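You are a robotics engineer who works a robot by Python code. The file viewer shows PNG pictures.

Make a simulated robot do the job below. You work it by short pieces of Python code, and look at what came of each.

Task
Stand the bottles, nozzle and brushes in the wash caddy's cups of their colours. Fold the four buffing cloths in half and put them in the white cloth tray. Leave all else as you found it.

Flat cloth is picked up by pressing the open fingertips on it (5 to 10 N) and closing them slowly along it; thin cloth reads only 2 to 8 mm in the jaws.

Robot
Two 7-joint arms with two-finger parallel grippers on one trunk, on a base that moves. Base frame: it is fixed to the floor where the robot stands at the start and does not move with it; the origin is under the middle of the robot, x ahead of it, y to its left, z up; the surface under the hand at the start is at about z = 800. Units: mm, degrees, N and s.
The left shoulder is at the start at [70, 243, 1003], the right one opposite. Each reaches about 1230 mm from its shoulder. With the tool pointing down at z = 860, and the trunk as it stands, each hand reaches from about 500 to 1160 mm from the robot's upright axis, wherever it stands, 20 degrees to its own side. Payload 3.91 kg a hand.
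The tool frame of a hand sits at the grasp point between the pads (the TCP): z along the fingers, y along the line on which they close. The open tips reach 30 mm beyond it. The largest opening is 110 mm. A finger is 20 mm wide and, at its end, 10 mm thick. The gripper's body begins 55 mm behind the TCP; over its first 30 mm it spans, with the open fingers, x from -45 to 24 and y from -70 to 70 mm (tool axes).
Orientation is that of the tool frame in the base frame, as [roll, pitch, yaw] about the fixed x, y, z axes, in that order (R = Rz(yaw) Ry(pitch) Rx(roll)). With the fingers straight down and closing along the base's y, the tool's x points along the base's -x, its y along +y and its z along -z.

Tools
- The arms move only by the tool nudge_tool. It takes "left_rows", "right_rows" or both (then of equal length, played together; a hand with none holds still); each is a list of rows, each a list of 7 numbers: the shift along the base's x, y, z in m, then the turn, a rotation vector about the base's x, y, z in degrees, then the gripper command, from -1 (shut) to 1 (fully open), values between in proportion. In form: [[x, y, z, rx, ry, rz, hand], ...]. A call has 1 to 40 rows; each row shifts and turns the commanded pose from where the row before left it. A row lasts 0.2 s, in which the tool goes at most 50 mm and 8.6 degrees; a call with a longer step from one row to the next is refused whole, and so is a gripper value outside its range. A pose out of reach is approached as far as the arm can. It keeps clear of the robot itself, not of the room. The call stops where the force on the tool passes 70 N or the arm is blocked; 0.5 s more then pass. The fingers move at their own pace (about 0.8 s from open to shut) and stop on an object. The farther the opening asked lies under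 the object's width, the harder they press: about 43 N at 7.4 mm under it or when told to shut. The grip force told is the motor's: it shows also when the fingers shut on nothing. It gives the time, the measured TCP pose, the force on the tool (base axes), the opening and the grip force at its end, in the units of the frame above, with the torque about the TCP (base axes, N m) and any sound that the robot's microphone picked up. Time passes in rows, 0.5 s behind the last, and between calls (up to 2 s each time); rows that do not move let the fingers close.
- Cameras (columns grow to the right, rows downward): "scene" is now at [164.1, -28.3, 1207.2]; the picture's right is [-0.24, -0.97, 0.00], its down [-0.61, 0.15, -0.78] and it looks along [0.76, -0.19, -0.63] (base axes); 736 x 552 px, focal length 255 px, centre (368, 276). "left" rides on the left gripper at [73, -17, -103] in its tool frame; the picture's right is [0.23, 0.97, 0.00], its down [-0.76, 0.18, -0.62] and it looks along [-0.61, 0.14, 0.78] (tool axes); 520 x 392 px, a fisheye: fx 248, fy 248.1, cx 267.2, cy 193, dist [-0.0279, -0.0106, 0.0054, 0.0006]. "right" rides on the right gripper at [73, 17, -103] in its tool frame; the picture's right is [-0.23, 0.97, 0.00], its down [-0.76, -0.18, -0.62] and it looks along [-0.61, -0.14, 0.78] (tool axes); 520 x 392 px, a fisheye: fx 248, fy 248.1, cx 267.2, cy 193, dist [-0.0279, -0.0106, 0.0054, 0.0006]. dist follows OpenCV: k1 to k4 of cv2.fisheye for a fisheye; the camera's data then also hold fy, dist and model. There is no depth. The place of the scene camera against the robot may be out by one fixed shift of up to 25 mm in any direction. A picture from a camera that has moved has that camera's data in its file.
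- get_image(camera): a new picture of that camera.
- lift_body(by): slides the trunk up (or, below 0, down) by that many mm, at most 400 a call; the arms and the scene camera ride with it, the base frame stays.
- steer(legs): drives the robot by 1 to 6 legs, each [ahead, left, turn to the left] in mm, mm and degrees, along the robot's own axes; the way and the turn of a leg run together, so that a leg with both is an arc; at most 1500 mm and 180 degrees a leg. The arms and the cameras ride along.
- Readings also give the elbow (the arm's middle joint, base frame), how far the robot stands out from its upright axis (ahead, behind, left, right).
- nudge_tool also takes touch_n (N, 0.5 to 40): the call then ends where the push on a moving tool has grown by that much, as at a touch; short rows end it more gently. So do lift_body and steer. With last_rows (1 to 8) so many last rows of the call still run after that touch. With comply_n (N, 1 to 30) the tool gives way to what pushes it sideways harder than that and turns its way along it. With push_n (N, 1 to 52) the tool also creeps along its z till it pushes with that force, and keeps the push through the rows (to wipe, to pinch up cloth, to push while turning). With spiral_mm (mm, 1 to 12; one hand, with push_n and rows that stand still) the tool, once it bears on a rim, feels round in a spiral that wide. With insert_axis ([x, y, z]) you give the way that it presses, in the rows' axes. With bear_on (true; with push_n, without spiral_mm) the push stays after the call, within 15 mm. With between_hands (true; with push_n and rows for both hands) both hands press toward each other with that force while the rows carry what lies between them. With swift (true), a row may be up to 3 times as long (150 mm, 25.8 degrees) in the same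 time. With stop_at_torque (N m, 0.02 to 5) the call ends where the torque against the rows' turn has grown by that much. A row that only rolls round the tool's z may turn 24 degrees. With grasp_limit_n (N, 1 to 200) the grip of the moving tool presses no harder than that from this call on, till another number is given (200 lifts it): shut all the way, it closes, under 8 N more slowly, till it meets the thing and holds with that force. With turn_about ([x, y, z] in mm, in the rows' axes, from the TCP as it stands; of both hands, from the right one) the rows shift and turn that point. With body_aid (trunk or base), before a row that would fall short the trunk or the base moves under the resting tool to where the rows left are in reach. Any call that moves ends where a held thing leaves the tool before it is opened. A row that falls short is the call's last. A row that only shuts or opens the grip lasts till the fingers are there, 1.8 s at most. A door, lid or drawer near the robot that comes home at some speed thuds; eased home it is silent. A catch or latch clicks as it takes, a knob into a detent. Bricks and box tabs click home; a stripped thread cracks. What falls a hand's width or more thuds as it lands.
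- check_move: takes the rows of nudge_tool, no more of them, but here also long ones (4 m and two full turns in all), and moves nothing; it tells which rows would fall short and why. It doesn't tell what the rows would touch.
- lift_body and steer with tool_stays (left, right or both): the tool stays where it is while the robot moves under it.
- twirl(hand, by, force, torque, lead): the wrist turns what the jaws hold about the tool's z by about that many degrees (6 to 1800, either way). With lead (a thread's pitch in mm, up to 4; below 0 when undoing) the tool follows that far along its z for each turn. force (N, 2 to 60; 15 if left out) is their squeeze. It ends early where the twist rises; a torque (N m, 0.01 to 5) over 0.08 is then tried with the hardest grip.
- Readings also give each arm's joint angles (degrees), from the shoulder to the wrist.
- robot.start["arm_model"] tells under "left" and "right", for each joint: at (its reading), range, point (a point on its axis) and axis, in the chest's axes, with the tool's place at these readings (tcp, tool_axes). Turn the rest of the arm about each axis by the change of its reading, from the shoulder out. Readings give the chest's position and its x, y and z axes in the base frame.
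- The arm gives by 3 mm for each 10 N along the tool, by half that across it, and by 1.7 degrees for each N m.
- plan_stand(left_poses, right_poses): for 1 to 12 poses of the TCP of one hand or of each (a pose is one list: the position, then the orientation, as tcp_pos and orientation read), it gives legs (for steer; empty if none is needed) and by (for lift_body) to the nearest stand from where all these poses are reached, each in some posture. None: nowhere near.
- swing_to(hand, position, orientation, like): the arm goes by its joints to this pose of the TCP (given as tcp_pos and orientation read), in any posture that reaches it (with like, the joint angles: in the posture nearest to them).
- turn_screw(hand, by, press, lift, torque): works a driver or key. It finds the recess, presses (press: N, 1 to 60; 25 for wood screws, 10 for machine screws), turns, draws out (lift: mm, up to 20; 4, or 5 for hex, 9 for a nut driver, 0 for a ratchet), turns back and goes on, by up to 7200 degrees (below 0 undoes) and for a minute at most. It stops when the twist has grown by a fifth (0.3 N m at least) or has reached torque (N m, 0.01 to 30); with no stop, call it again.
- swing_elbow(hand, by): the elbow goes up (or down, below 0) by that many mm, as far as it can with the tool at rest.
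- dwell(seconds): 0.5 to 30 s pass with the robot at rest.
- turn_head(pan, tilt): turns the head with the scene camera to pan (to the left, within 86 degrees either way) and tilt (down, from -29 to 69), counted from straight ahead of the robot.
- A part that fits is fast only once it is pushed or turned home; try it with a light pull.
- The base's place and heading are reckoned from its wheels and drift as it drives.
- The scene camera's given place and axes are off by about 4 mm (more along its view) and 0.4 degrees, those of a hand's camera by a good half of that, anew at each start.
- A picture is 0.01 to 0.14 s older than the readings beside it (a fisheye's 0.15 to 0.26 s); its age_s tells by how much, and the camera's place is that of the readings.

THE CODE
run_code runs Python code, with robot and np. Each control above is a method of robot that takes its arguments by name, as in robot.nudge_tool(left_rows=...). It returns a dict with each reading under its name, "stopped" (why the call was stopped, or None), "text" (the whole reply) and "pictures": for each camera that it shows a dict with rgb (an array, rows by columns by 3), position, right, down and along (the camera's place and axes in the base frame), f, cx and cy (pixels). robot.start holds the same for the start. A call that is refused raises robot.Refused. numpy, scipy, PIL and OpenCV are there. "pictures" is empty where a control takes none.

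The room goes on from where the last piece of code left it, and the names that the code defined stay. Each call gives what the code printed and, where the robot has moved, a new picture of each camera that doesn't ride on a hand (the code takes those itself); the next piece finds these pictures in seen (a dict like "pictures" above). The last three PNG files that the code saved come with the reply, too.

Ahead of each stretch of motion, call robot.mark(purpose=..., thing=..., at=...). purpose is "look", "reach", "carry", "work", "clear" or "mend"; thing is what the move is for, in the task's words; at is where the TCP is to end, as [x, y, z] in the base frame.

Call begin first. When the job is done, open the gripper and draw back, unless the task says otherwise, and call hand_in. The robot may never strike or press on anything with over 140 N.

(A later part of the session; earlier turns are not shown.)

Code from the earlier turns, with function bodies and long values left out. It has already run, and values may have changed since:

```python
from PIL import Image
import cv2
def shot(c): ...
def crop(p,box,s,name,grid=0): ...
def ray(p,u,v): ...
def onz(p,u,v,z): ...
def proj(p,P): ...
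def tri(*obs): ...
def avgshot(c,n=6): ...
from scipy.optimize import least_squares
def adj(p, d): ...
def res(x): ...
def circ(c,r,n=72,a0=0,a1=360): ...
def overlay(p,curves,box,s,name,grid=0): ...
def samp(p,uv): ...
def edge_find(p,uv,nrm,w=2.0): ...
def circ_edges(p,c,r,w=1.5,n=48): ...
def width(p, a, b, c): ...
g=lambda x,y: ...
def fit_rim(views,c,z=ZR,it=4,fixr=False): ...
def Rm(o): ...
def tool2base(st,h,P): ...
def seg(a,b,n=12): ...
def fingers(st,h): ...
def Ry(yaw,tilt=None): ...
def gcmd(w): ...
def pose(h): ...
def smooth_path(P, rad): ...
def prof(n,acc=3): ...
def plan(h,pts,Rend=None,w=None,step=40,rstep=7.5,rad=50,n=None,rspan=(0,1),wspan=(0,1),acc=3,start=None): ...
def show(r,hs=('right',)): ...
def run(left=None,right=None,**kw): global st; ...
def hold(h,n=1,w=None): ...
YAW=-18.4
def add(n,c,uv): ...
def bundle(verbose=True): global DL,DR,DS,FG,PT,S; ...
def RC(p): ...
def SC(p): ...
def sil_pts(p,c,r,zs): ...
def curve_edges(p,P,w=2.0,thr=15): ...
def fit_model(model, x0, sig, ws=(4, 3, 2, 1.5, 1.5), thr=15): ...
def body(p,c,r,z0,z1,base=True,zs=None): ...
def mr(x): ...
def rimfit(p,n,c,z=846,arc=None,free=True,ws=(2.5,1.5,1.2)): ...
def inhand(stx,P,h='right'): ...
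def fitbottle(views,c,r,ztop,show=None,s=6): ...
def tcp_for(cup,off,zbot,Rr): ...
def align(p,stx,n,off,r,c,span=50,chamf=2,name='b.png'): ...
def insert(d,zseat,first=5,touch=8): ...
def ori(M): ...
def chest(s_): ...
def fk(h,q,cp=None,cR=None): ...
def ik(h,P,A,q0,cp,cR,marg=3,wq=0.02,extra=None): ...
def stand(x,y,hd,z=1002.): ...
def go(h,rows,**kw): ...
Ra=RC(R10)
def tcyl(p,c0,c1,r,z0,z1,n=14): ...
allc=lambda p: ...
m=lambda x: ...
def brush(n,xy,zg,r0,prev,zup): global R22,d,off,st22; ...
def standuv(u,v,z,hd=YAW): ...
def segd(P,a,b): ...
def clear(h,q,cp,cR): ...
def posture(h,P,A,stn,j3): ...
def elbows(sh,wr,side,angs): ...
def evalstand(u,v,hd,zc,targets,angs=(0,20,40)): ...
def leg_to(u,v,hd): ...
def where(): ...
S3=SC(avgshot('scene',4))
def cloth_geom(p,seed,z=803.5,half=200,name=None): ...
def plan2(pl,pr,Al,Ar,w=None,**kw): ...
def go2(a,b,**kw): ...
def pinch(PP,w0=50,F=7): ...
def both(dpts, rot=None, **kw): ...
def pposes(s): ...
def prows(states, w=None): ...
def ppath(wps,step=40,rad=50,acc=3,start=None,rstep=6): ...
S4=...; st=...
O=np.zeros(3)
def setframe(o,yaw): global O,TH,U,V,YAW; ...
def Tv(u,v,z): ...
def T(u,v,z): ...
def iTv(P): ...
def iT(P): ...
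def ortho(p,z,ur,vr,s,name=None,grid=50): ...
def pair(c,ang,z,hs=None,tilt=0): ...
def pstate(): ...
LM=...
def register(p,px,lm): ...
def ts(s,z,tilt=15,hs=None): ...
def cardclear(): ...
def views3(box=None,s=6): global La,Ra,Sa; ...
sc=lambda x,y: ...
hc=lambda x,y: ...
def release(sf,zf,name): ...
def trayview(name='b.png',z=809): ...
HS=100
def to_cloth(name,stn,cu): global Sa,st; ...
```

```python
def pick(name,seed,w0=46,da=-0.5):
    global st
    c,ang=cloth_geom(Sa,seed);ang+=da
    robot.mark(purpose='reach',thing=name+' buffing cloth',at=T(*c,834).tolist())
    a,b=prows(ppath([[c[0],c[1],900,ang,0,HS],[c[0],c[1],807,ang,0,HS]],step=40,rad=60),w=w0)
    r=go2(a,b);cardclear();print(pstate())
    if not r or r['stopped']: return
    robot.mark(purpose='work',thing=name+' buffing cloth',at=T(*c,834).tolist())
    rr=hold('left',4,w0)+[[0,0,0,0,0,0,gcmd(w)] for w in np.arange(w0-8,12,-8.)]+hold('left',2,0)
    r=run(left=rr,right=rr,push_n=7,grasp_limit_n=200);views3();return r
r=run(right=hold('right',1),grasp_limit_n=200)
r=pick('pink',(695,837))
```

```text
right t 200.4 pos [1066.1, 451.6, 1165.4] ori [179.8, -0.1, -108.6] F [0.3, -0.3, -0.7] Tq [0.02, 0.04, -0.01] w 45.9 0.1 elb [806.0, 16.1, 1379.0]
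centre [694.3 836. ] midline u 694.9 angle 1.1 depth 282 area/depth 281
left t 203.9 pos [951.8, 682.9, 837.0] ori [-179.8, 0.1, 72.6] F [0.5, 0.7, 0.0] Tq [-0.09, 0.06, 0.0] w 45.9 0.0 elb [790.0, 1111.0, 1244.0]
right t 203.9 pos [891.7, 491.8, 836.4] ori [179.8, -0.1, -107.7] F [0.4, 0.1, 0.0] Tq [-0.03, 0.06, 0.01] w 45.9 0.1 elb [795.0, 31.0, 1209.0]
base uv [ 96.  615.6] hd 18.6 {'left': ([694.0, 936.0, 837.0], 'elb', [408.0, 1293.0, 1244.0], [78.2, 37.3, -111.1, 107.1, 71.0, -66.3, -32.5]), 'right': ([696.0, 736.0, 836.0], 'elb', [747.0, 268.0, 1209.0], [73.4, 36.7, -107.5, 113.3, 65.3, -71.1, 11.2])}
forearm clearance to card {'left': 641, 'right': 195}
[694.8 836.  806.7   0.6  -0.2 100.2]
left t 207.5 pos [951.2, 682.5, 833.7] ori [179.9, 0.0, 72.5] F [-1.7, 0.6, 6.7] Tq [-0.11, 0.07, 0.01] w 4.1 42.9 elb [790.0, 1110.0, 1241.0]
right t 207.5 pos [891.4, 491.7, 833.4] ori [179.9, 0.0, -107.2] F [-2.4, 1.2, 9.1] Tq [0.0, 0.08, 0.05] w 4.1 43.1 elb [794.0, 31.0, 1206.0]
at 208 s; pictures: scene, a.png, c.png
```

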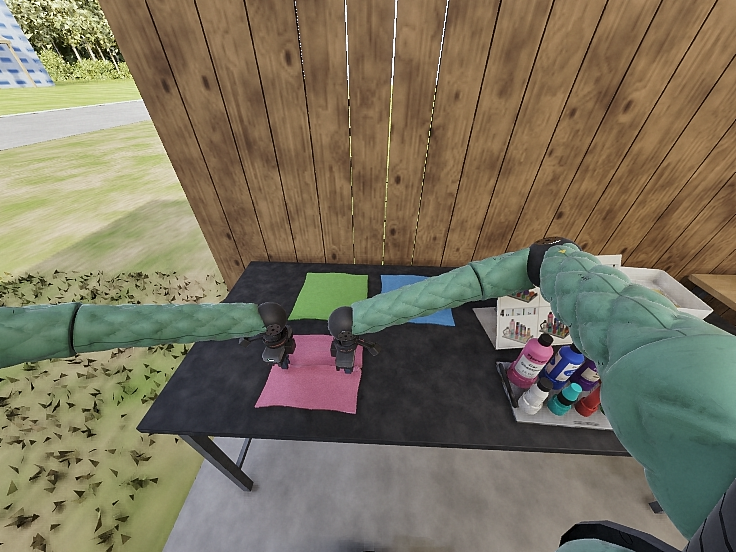

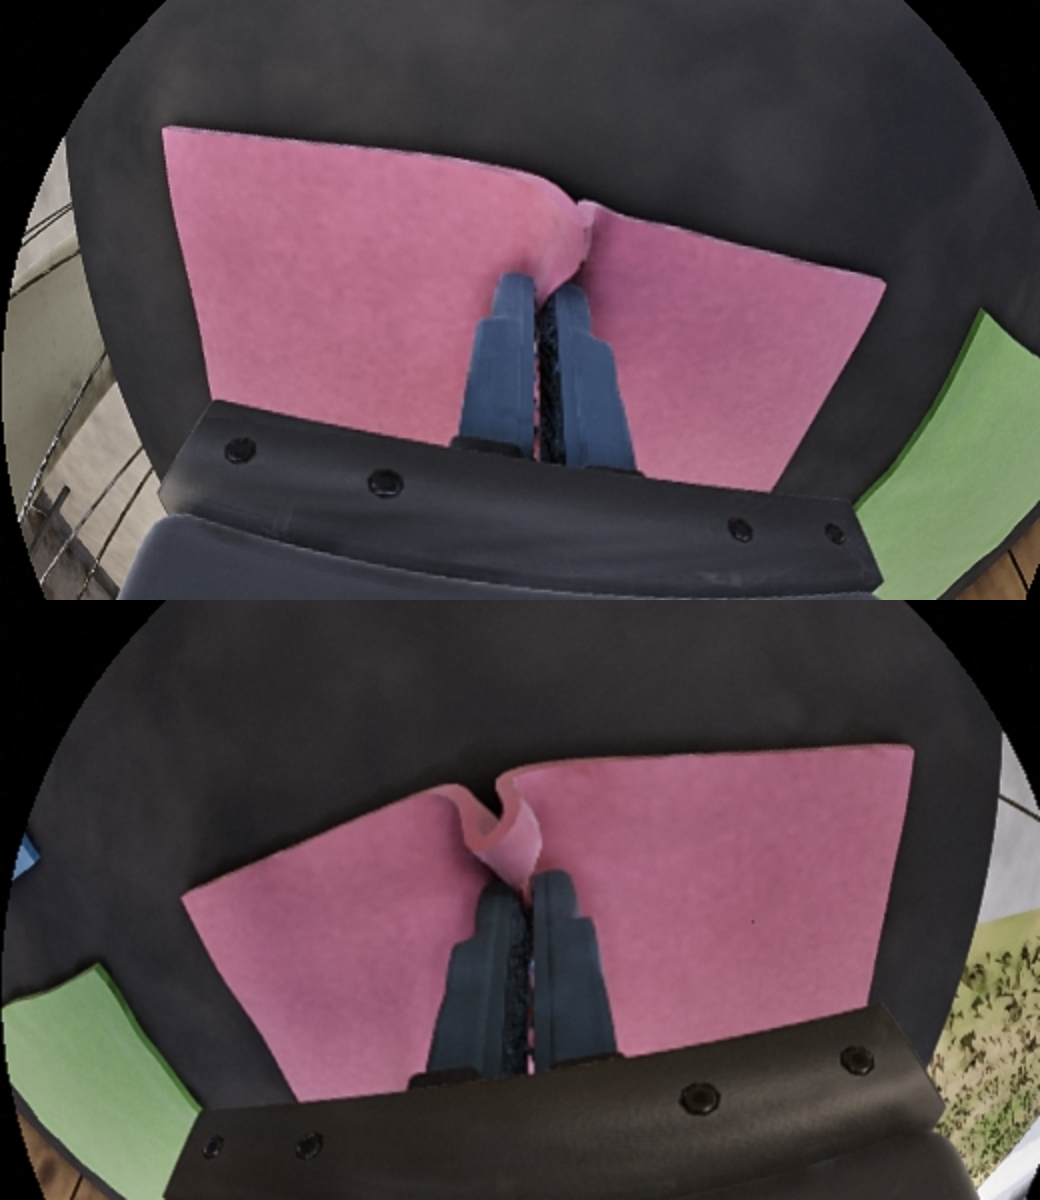

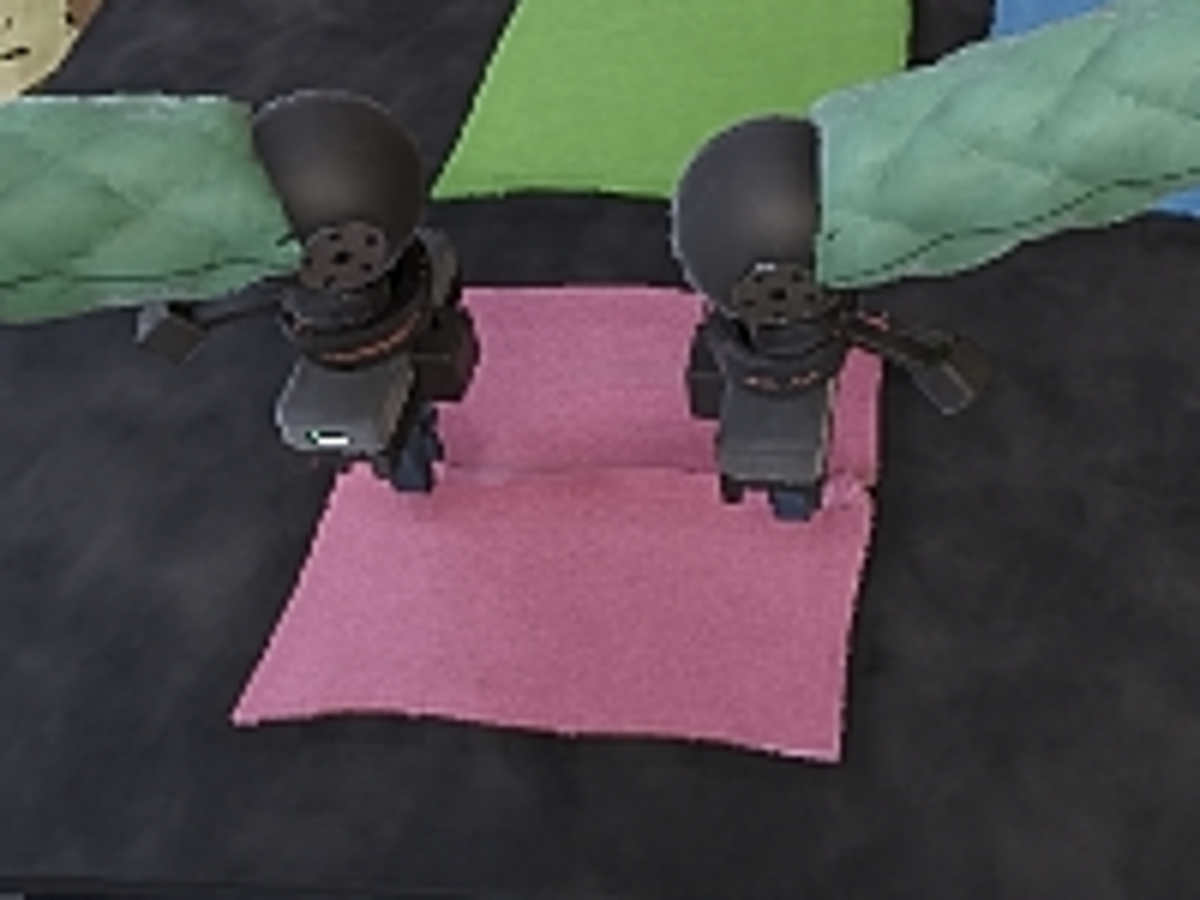

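```python
def liftfold(name,u_end=None,v_end=None,ang=None,z=1192):
    s0=pstate();robot.mark(purpose='work',thing=name+' buffing cloth',at=T(s0[0] if u_end is None else u_end,s0[1] if v_end is None else v_end,z+30).tolist())
    e=[s0[0] if u_end is None else u_end,s0[1] if v_end is None else v_end,z,s0[3] if ang is None else ang,0,s0[5]]
    states=ppath([[s0[0],s0[1],1010,s0[3],0,s0[5]],e],step=32,rad=60,acc=5)
    a,b=prows(states);r=go2(a,b);print(pstate());views3();return r
r=liftfold('pink')
```

```text
left t 212.0 pos [951.7, 683.0, 1219.6] ori [179.8, -0.1, 72.5] F [0.1, 0.0, -0.2] Tq [-0.15, 0.01, -0.01] w 4.1 43.3 elb [764.0, 1152.0, 1431.0]
right t 212.0 pos [891.3, 492.3, 1220.2] ori [-179.9, 0.1, -107.7] F [0.3, 1.0, -0.6] Tq [-0.02, -0.04, 0.05] w 4.1 42.7 elb [791.0, -1.0, 1405.0]
base uv [ 96.  615.6] hd 18.6 {'left': ([694.0, 936.0, 1220.0], 'elb', [370.0, 1324.0, 1431.0], [101.8, 42.9, -96.0, 118.0, 97.8, -87.5, -33.6]), 'right': ([695.0, 736.0, 1220.0], 'elb', [753.0, 236.0, 1405.0], [97.5, 41.1, -90.1, 124.7, 96.8, -90.6, 12.0])}
[ 694.7  836.3 1189.9    0.4    0.2  100. ]
at 212 s; pictures: scene, a.png, c.png
```

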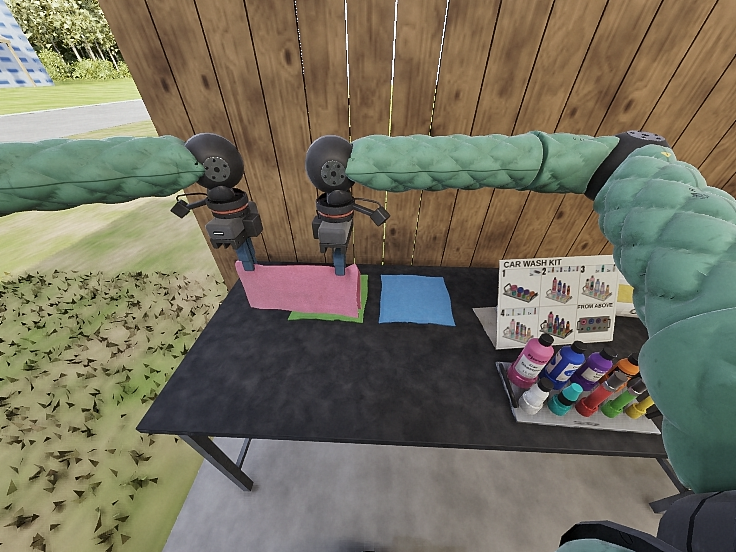

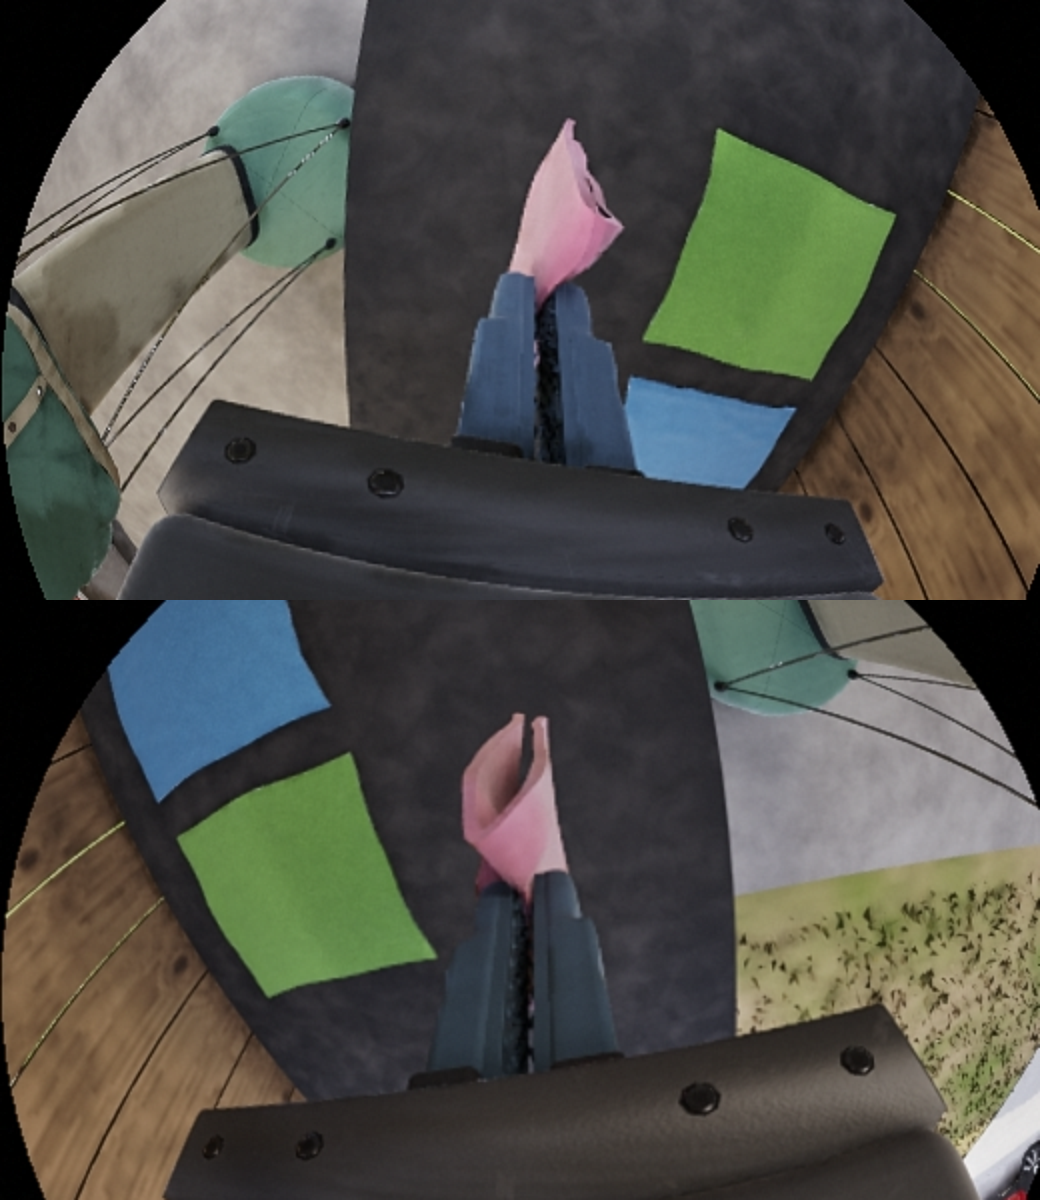

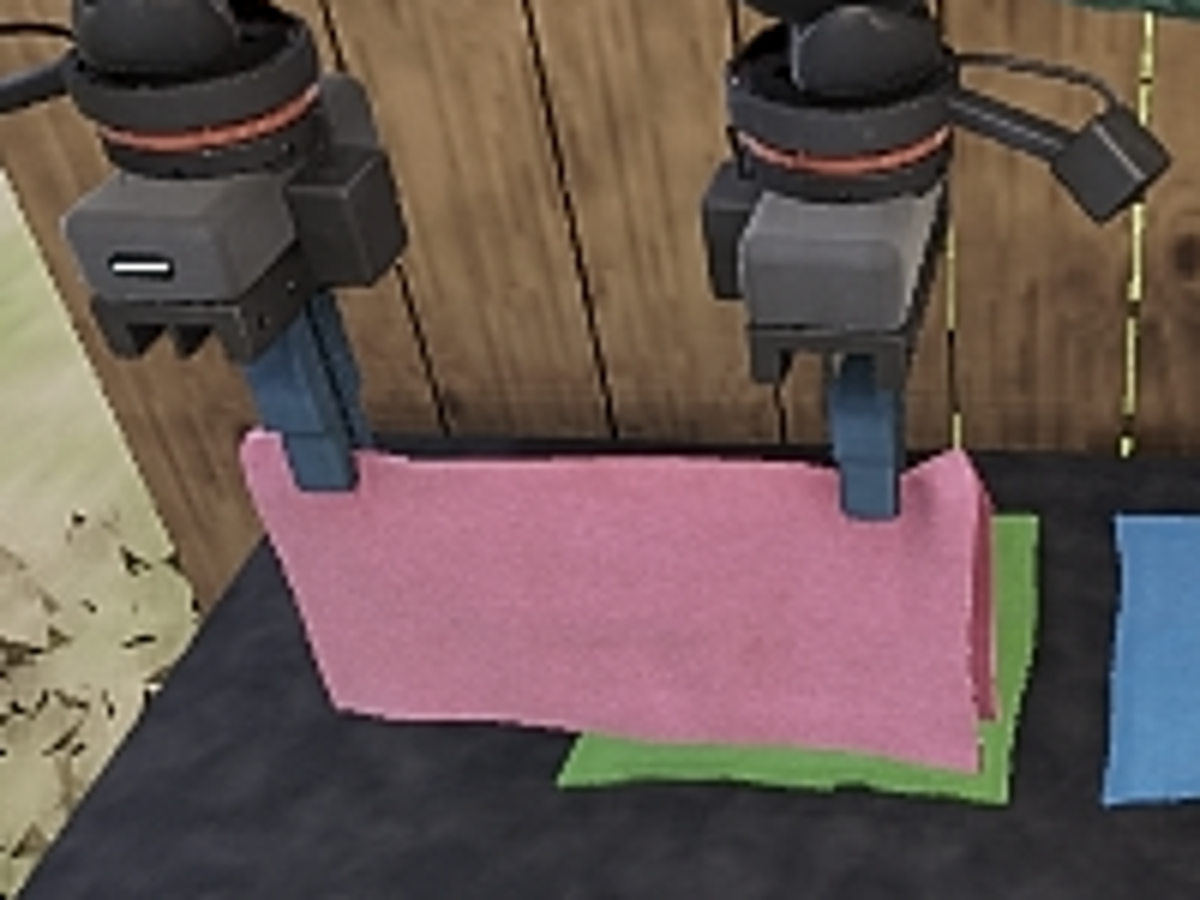

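```python
TLM={n:LM[n] for n in('boardFL','boardFR','cadNR','cadFR','cardR','cardL')}
TLM['trayNLb']=(1018,-176,800.5);TLM['trayNRb']=(999,-537,800.5)
def patch(p,c,h): return cv2.cvtColor(ortho(p,c[2],(c[0]-h,c[0]+h),(c[1]-h,c[1]+h),1.0),cv2.COLOR_RGB2GRAY).astype(np.float32)
TP={n:patch(S4,c,22) for n,c in TLM.items()}
def autoreg(p):
    A=[];B=[]
    for n,c in TLM.items():
        m=cv2.matchTemplate(patch(p,c,62),TP[n],cv2.TM_CCOEFF_NORMED);i,j=np.unravel_index(m.argmax(),m.shape)
        print(n,round(float(m.max()),2),40-i,40-j,end='; ')
        if m.max()>.85: A.append(c[:2]);B.append(T(c[0]+40-i,c[1]+40-j,0)[:2])
    A=np.array(A);B=np.array(B)
    def f(x):
        c,s=np.cos(np.radians(x[2])),np.sin(np.radians(x[2]));return (A@np.array([[c,s],[-s,c]])+x[:2]-B).ravel()
    s=least_squares(f,[O[0],O[1],YAW],loss='soft_l1');setframe(s.x[:2],s.x[2]);print('\nframe',s.x.round(2).tolist(),'res',s.fun.round(1))
def to_tray(name,legs=None):
    global st,Sa
    robot.mark(purpose='carry',thing=name+' buffing cloth',at=T(1070,-364,855).tolist())
    lg=[leg_to(258,-634,18.5)] if legs is None else legs;print(lg)
    r=robot.steer(legs=lg);st=r;show(r,('left','right'))
    Sa=SC(avgshot('scene',4));autoreg(Sa);where();print(pstate())
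to_tray('pink')
```

```text
[[-244.32972556716751, -1236.145207517828, -0.1324636103869018]]
left t 219.5 pos [728.7, -564.1, 1219.2] ori [179.8, 0.0, 72.6] F [0.1, -0.5, -0.1] Tq [-0.13, 0.03, 0.0] w 4.1 42.9 elb [539.0, -96.0, 1431.0]
right t 219.5 pos [668.3, -755.4, 1219.9] ori [-179.9, 0.1, -107.6] F [0.8, 1.8, -0.6] Tq [-0.07, 0.01, 0.04] w 4.1 43.1 elb [569.0, -1250.0, 1405.0]
boardFL 0.99 5 -9; boardFR 0.97 3 -9; cadNR 0.98 5 -9; cadFR 0.98 5 -8; cardR 0.98 5 -9; cardL 0.97 6 -9; trayNLb 0.99 4 -10; trayNRb 0.99 3 -10; 
frame [5.08, -0.29, -18.22] res [-0.7  0.6  0.4  0.2  0.1  0.6 -0.4 -0.9 -0.4 -0.3 -0.  -0.2  0.6 -0.1  0.4  0.1]
base uv [ 268.2 -634.4] hd 19.0 {'left': ([864.0, -309.0, 1219.0], 'elb', [537.0, 76.0, 1431.0], [101.8, 42.9, -96.0, 118.0, 97.8, -87.5, -33.6]), 'right': ([866.0, -510.0, 1220.0], 'elb', [926.0, -1011.0, 1405.0], [97.5, 41.1, -90.1, 124.8, 96.8, -90.6, 12.1])}
[ 865.  -409.5 1189.6    0.7    0.2  100.3]
at 219 s; pictures: scene
```

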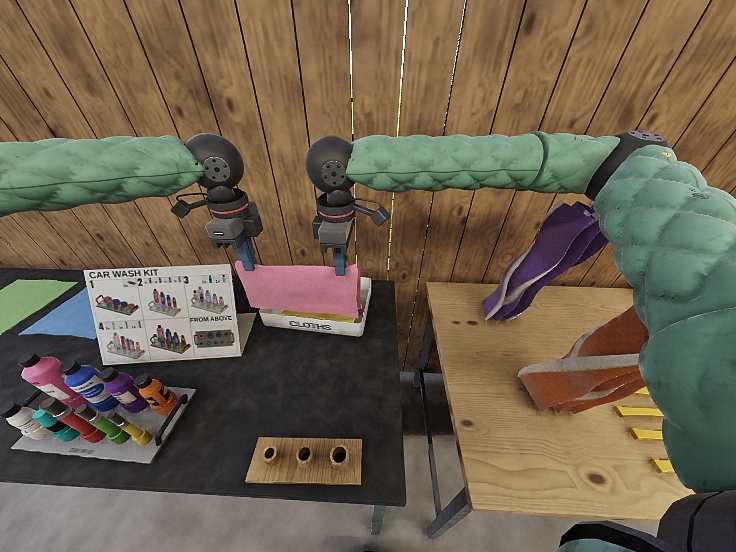

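```python
print('orange top',iT(onz(S4,668,286,1280)),'base',iT(onz(S4,527,374,822)),iT(onz(S4,575,411,822)))
def over_tray(z):
    a,b=prows(ppath([[1110,-375,1170,-1,10,HS],ts(58,1040),ts(80,z)],step=38,rad=[90,50]))
    r=go2(a,b);cardclear();print(pstate());views3();return r
r=over_tray(957)
```

```text
orange top [ 761.1 -998.1 1280. ] base [  885.8 -1013.8   822. ] [  785.7 -1100.4   822. ]
left t 223.5 pos [1068.9, -636.6, 985.7] ori [165.1, -0.1, 68.8] F [0.2, -0.1, -0.2] Tq [-0.04, 0.16, -0.01] w 4.1 42.9 elb [647.0, -290.0, 1291.0]
right t 223.5 pos [997.1, -823.0, 984.4] ori [-165.2, -0.2, -111.3] F [0.4, 0.6, -0.7] Tq [0.04, 0.1, 0.06] w 4.1 43.2 elb [618.0, -1172.0, 1297.0]
base uv [ 268.2 -634.1] hd 19.0 {'left': ([1209.0, -272.0, 986.0], 'elb', [700.0, -74.0, 1291.0], [84.4, 19.5, -99.5, 66.5, 81.9, -63.6, -62.0]), 'right': ([1200.0, -471.0, 984.0], 'elb', [949.0, -921.0, 1297.0], [84.6, 31.4, -100.1, 83.3, 71.2, -73.1, -11.2])}
forearm clearance to card {'left': 102, 'right': 311}
[1212.2 -371.9  956.1   -2.9   14.8  100. ]
at 224 s; pictures: scene, a.png, c.png
```

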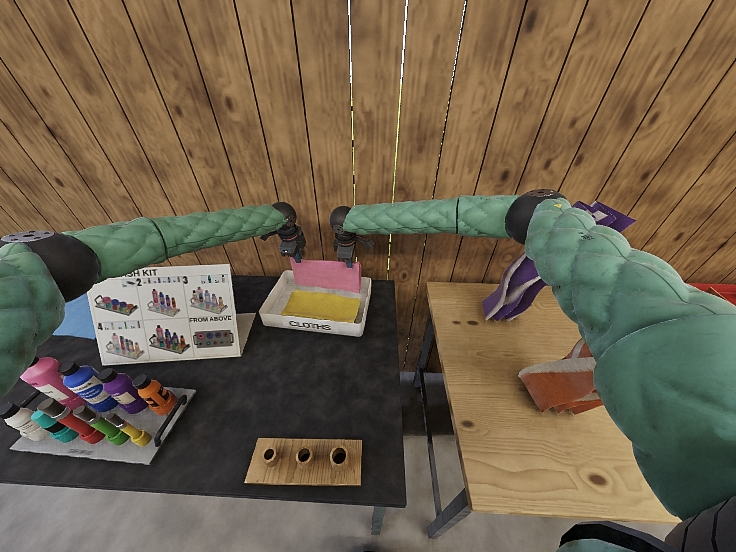

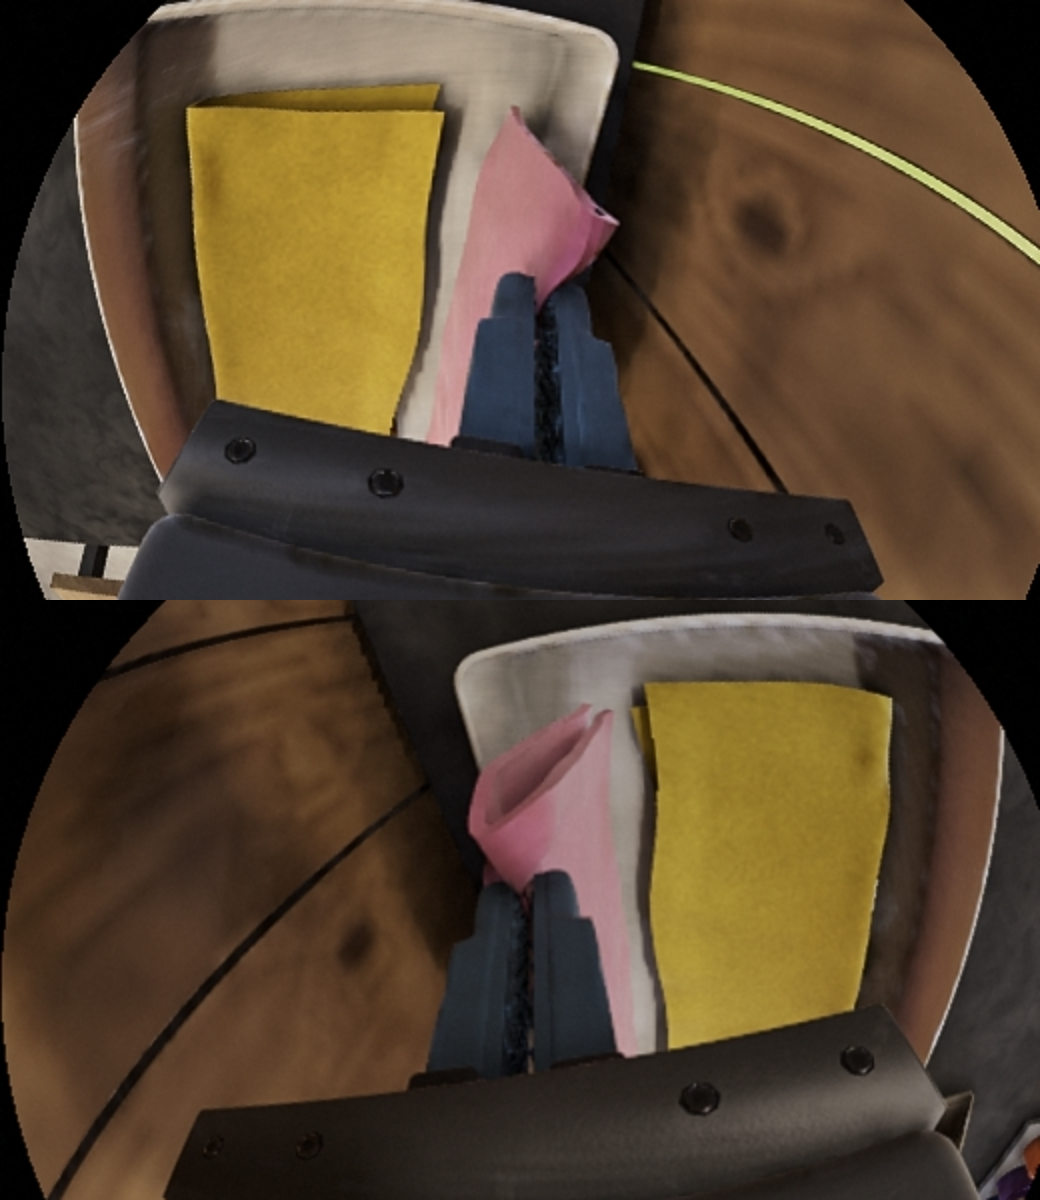

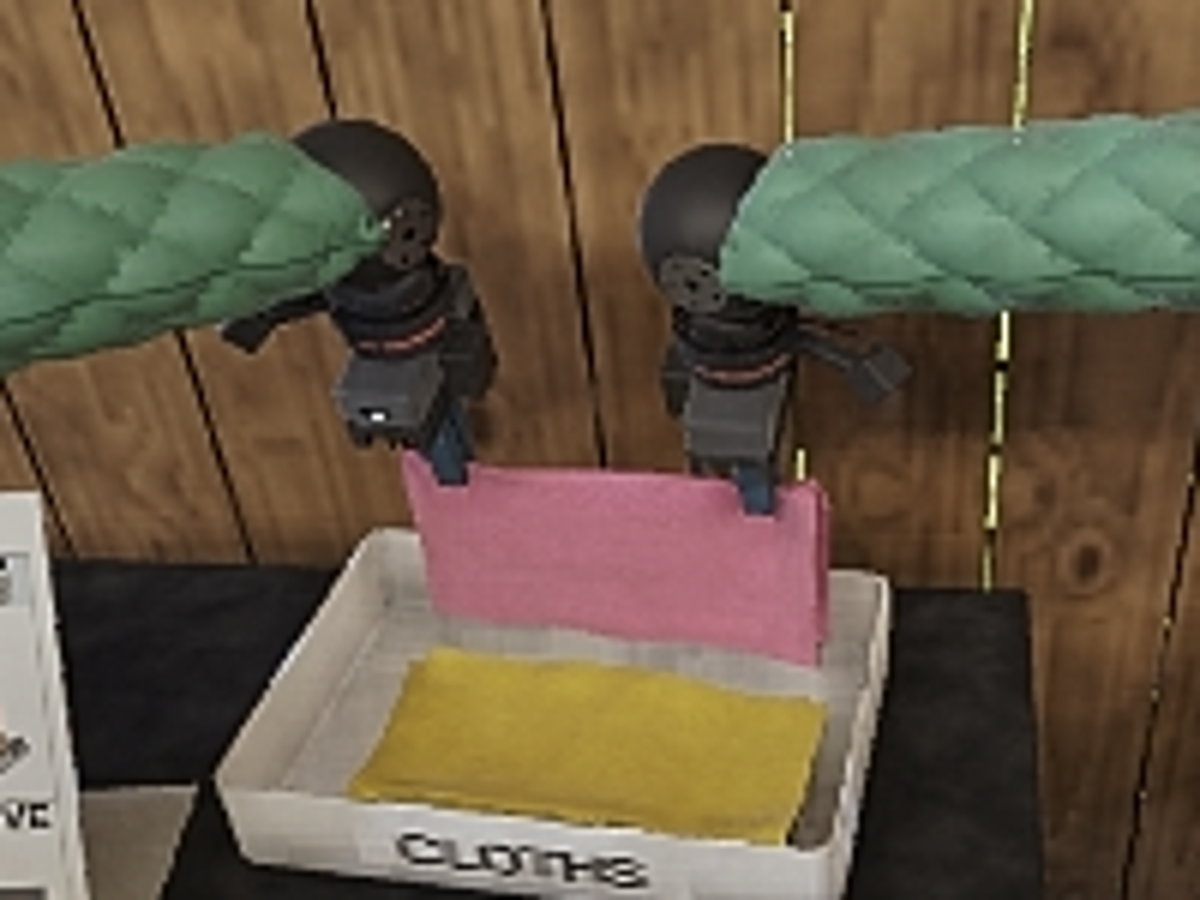

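```python
crop(S4,(470,180,736,430),4.5,'a.png',20)
crop(S3,(580,135,736,290),7,'b.png',20)
for z in (1150,1200,1240,1280): print(z,iT(onz(S4,668,286,z)))
print('purple base',iT(onz(S4,489,301,822)),iT(onz(S4,494,319,822)),iT(onz(S4,517,318,822)))
```

```text
1150 [  933.5 -1220.5  1150. ]
1200 [  867.2 -1135.   1200. ]
1240 [  814.2 -1066.5  1240. ]
1280 [ 761.1 -998.1 1280. ]
purple base [1198.9 -987.1  822. ] [1103. -979.  822.] [ 1116.3 -1065.8   822. ]
at 224 s; pictures: a.png, b.png
```

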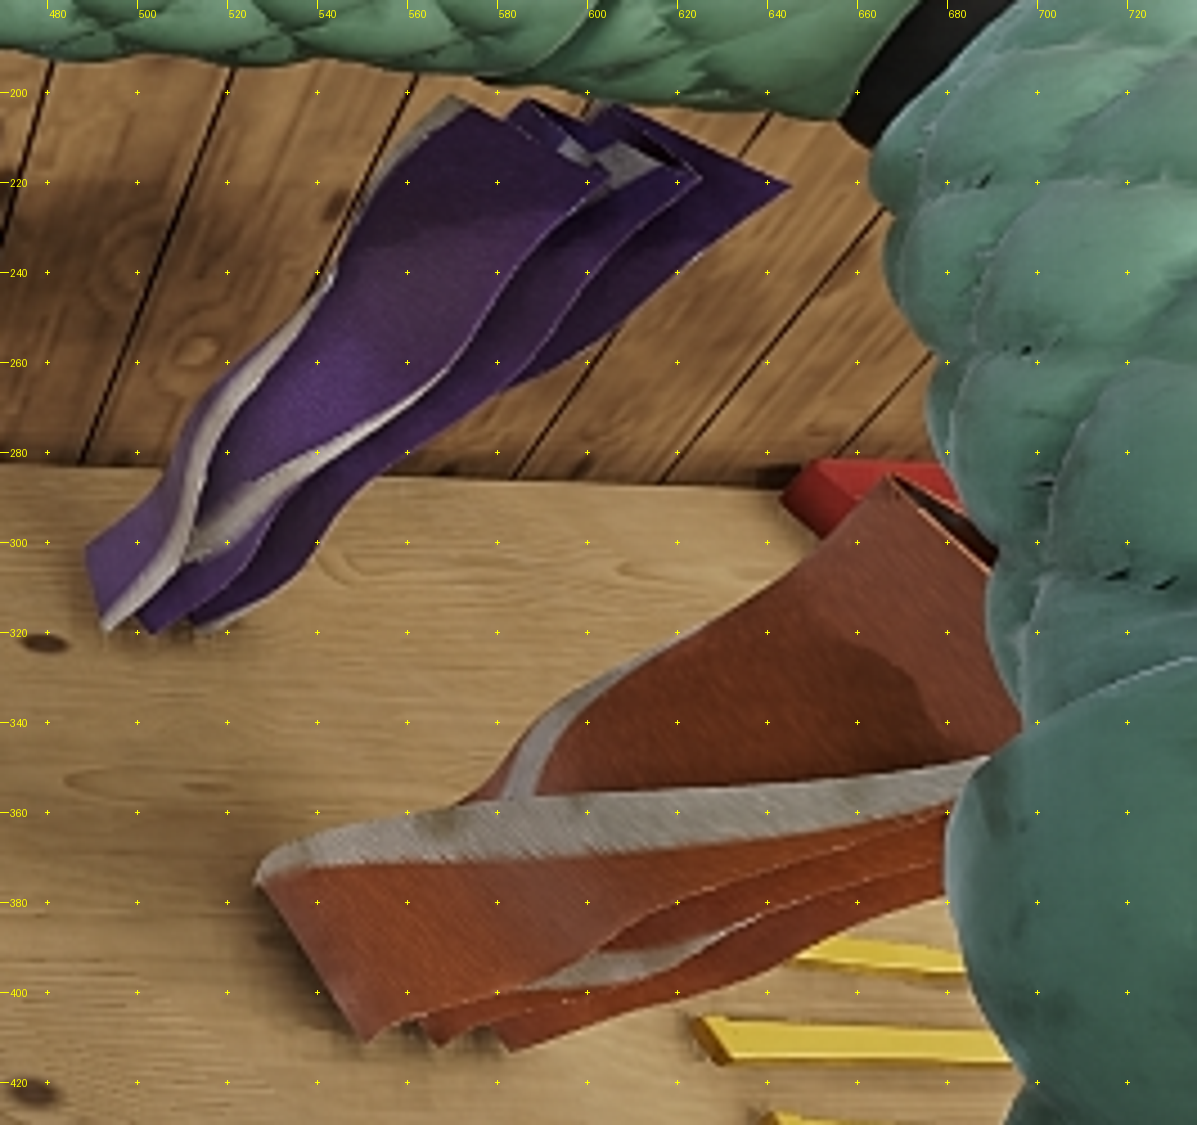

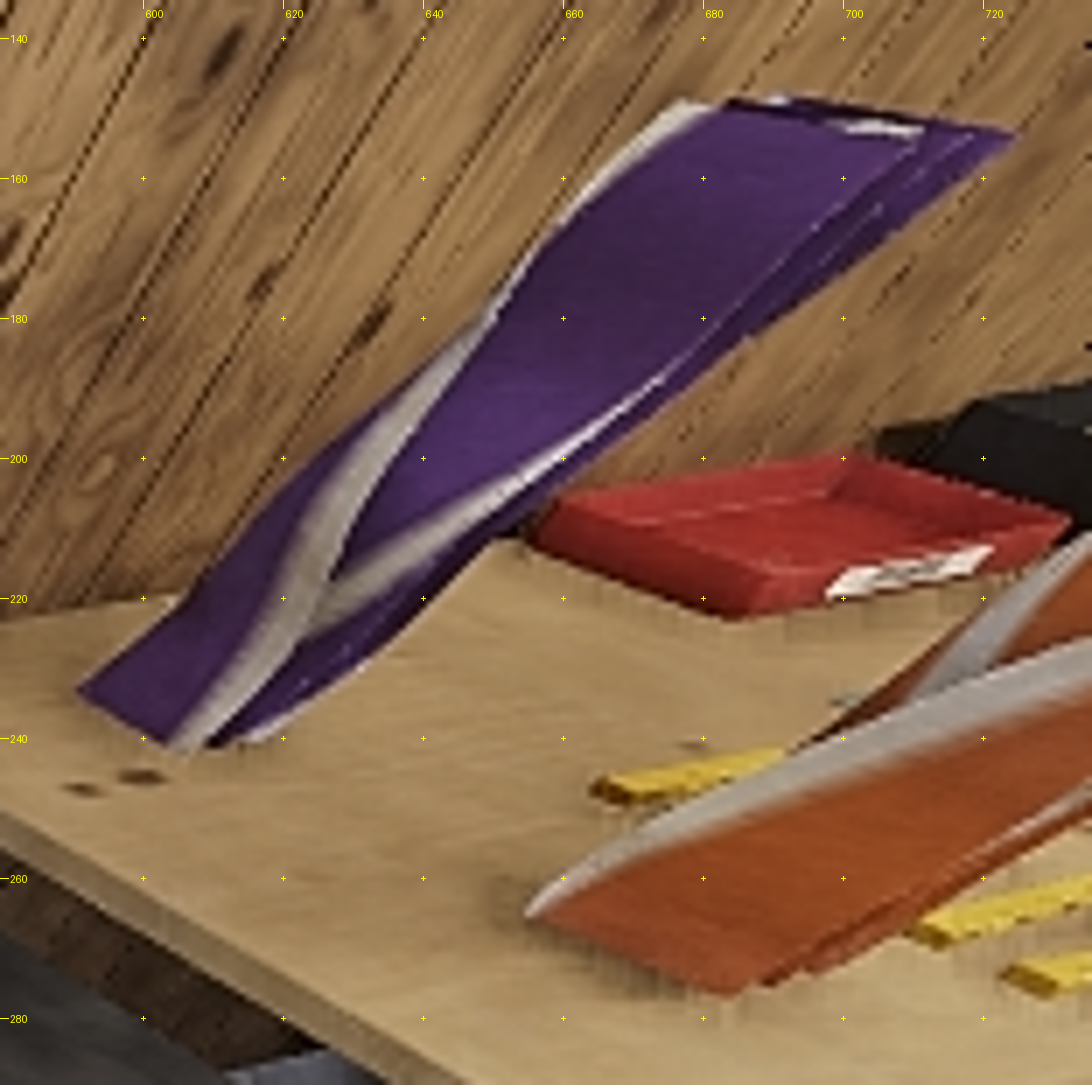

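```python
def lay(h,s_edge=66):
    # h: top of what already lies in the tray
    sf=s_edge-124
    a,b=prows(ppath([ts(s_edge+2,h+125),ts(s_edge-18,h+110),ts(s_edge-76,h+62),ts(sf,h+18)],step=14,rad=[10,25,40],acc=2))
    r=go2(a,b);cardclear();print(pstate());views3();return sf,h+18
sf,zf=lay(811)
```

```text
left t 228.1 pos [940.5, -585.4, 858.2] ori [164.9, -0.1, 68.8] F [0.3, -0.3, 0.3] Tq [-0.07, 0.11, -0.02] w 4.1 43.1 elb [602.0, -199.0, 1240.0]
right t 228.1 pos [868.3, -772.2, 859.1] ori [-164.8, -0.1, -111.2] F [0.6, 0.8, -0.6] Tq [0.02, 0.07, 0.06] w 4.1 43.2 elb [605.0, -1174.0, 1231.0]
base uv [ 268.2 -634.1] hd 19.0 {'left': ([1071.0, -263.0, 858.0], 'elb', [629.0, -2.0, 1240.0], [78.2, 29.8, -105.0, 84.8, 69.8, -56.4, -48.7]), 'right': ([1061.0, -463.0, 859.0], 'elb', [937.0, -927.0, 1231.0], [76.9, 31.6, -104.7, 95.3, 59.3, -70.5, 5.3])}
forearm clearance to card {'left': 51, 'right': 267}
[1074.2 -363.6  829.7   -2.9   15.1  100.2]
at 228 s; pictures: scene, a.png, c.png
```

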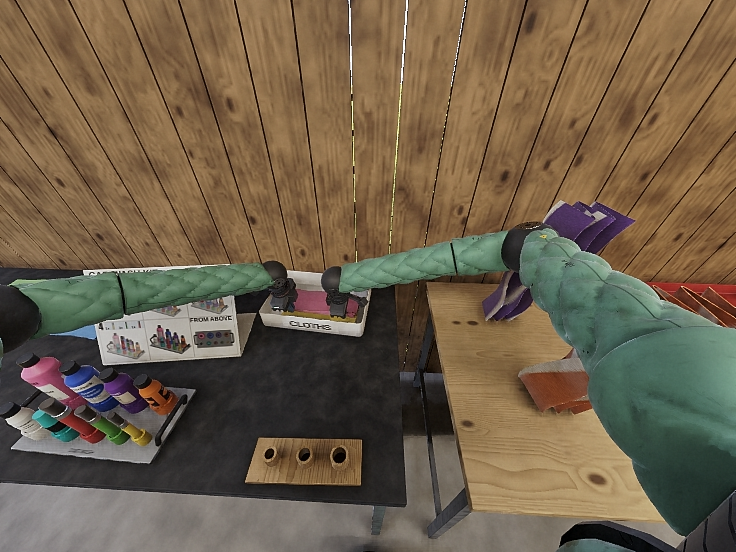

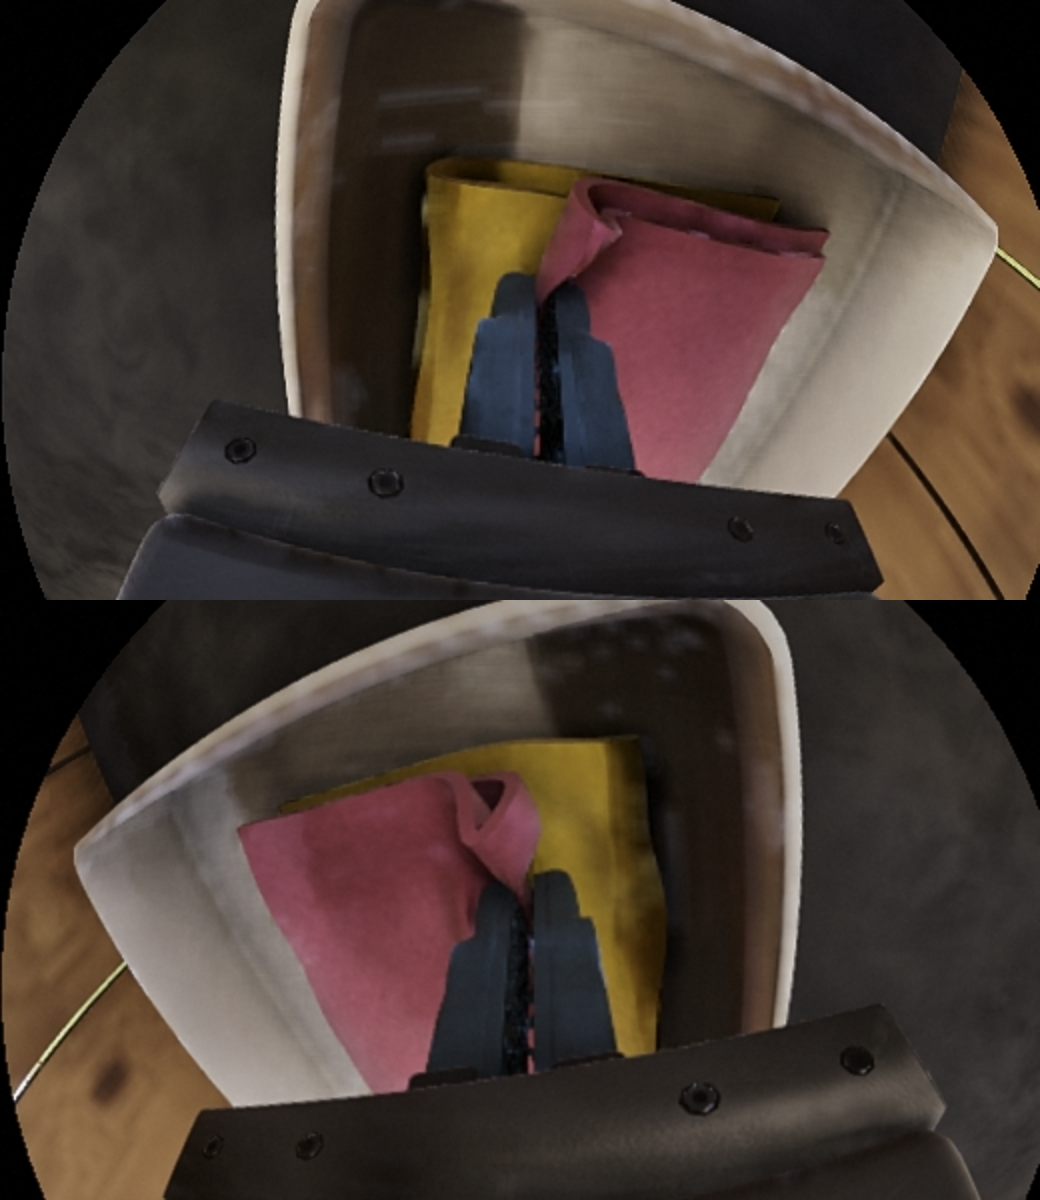

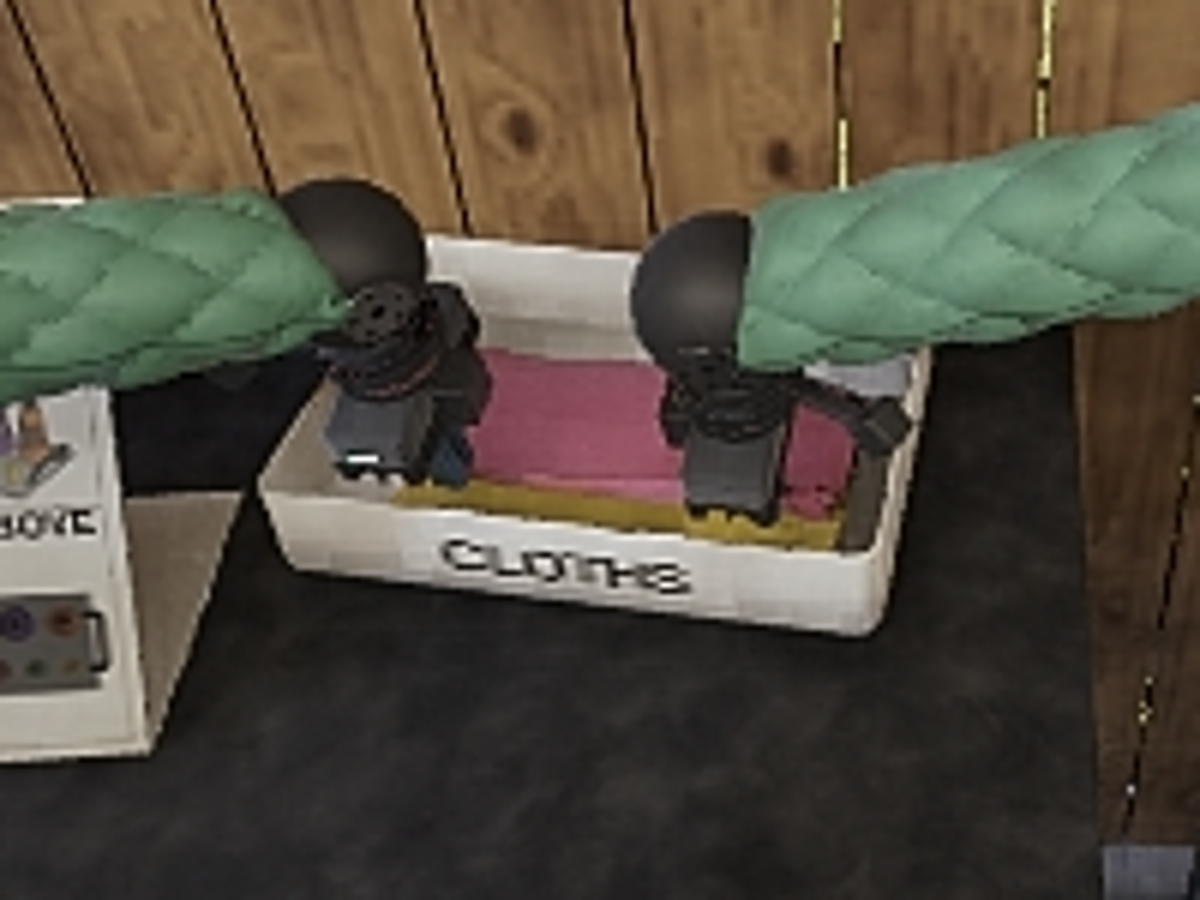

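```python
r=release(sf,zf,'pink buffing cloth');cardclear();views3();trayview(z=815)
```

```text
left t 230.3 pos [921.8, -577.8, 933.4] ori [168.1, 0.3, 68.3] F [0.4, 0.8, -0.1] Tq [-0.09, 0.04, -0.03] w 15.9 0.0 elb [597.0, -174.0, 1282.0]
right t 230.3 pos [848.3, -764.9, 933.2] ori [-167.8, 0.3, -111.6] F [0.4, 0.4, -0.7] Tq [-0.06, 0.03, 0.0] w 15.9 0.2 elb [603.0, -1191.0, 1264.0]
base uv [ 268.2 -634.1] hd 19.0 {'left': ([1051.0, -262.0, 933.0], 'elb', [617.0, 20.0, 1282.0], [83.0, 32.7, -103.7, 90.8, 75.1, -62.9, -49.5]), 'right': ([1040.0, -463.0, 933.0], 'elb', [940.0, -944.0, 1264.0], [80.6, 33.7, -101.8, 101.1, 65.5, -75.3, 5.5])}
forearm clearance to card {'left': 78, 'right': 277}
at 230 s; pictures: scene, a.png, c.png, b.png
```

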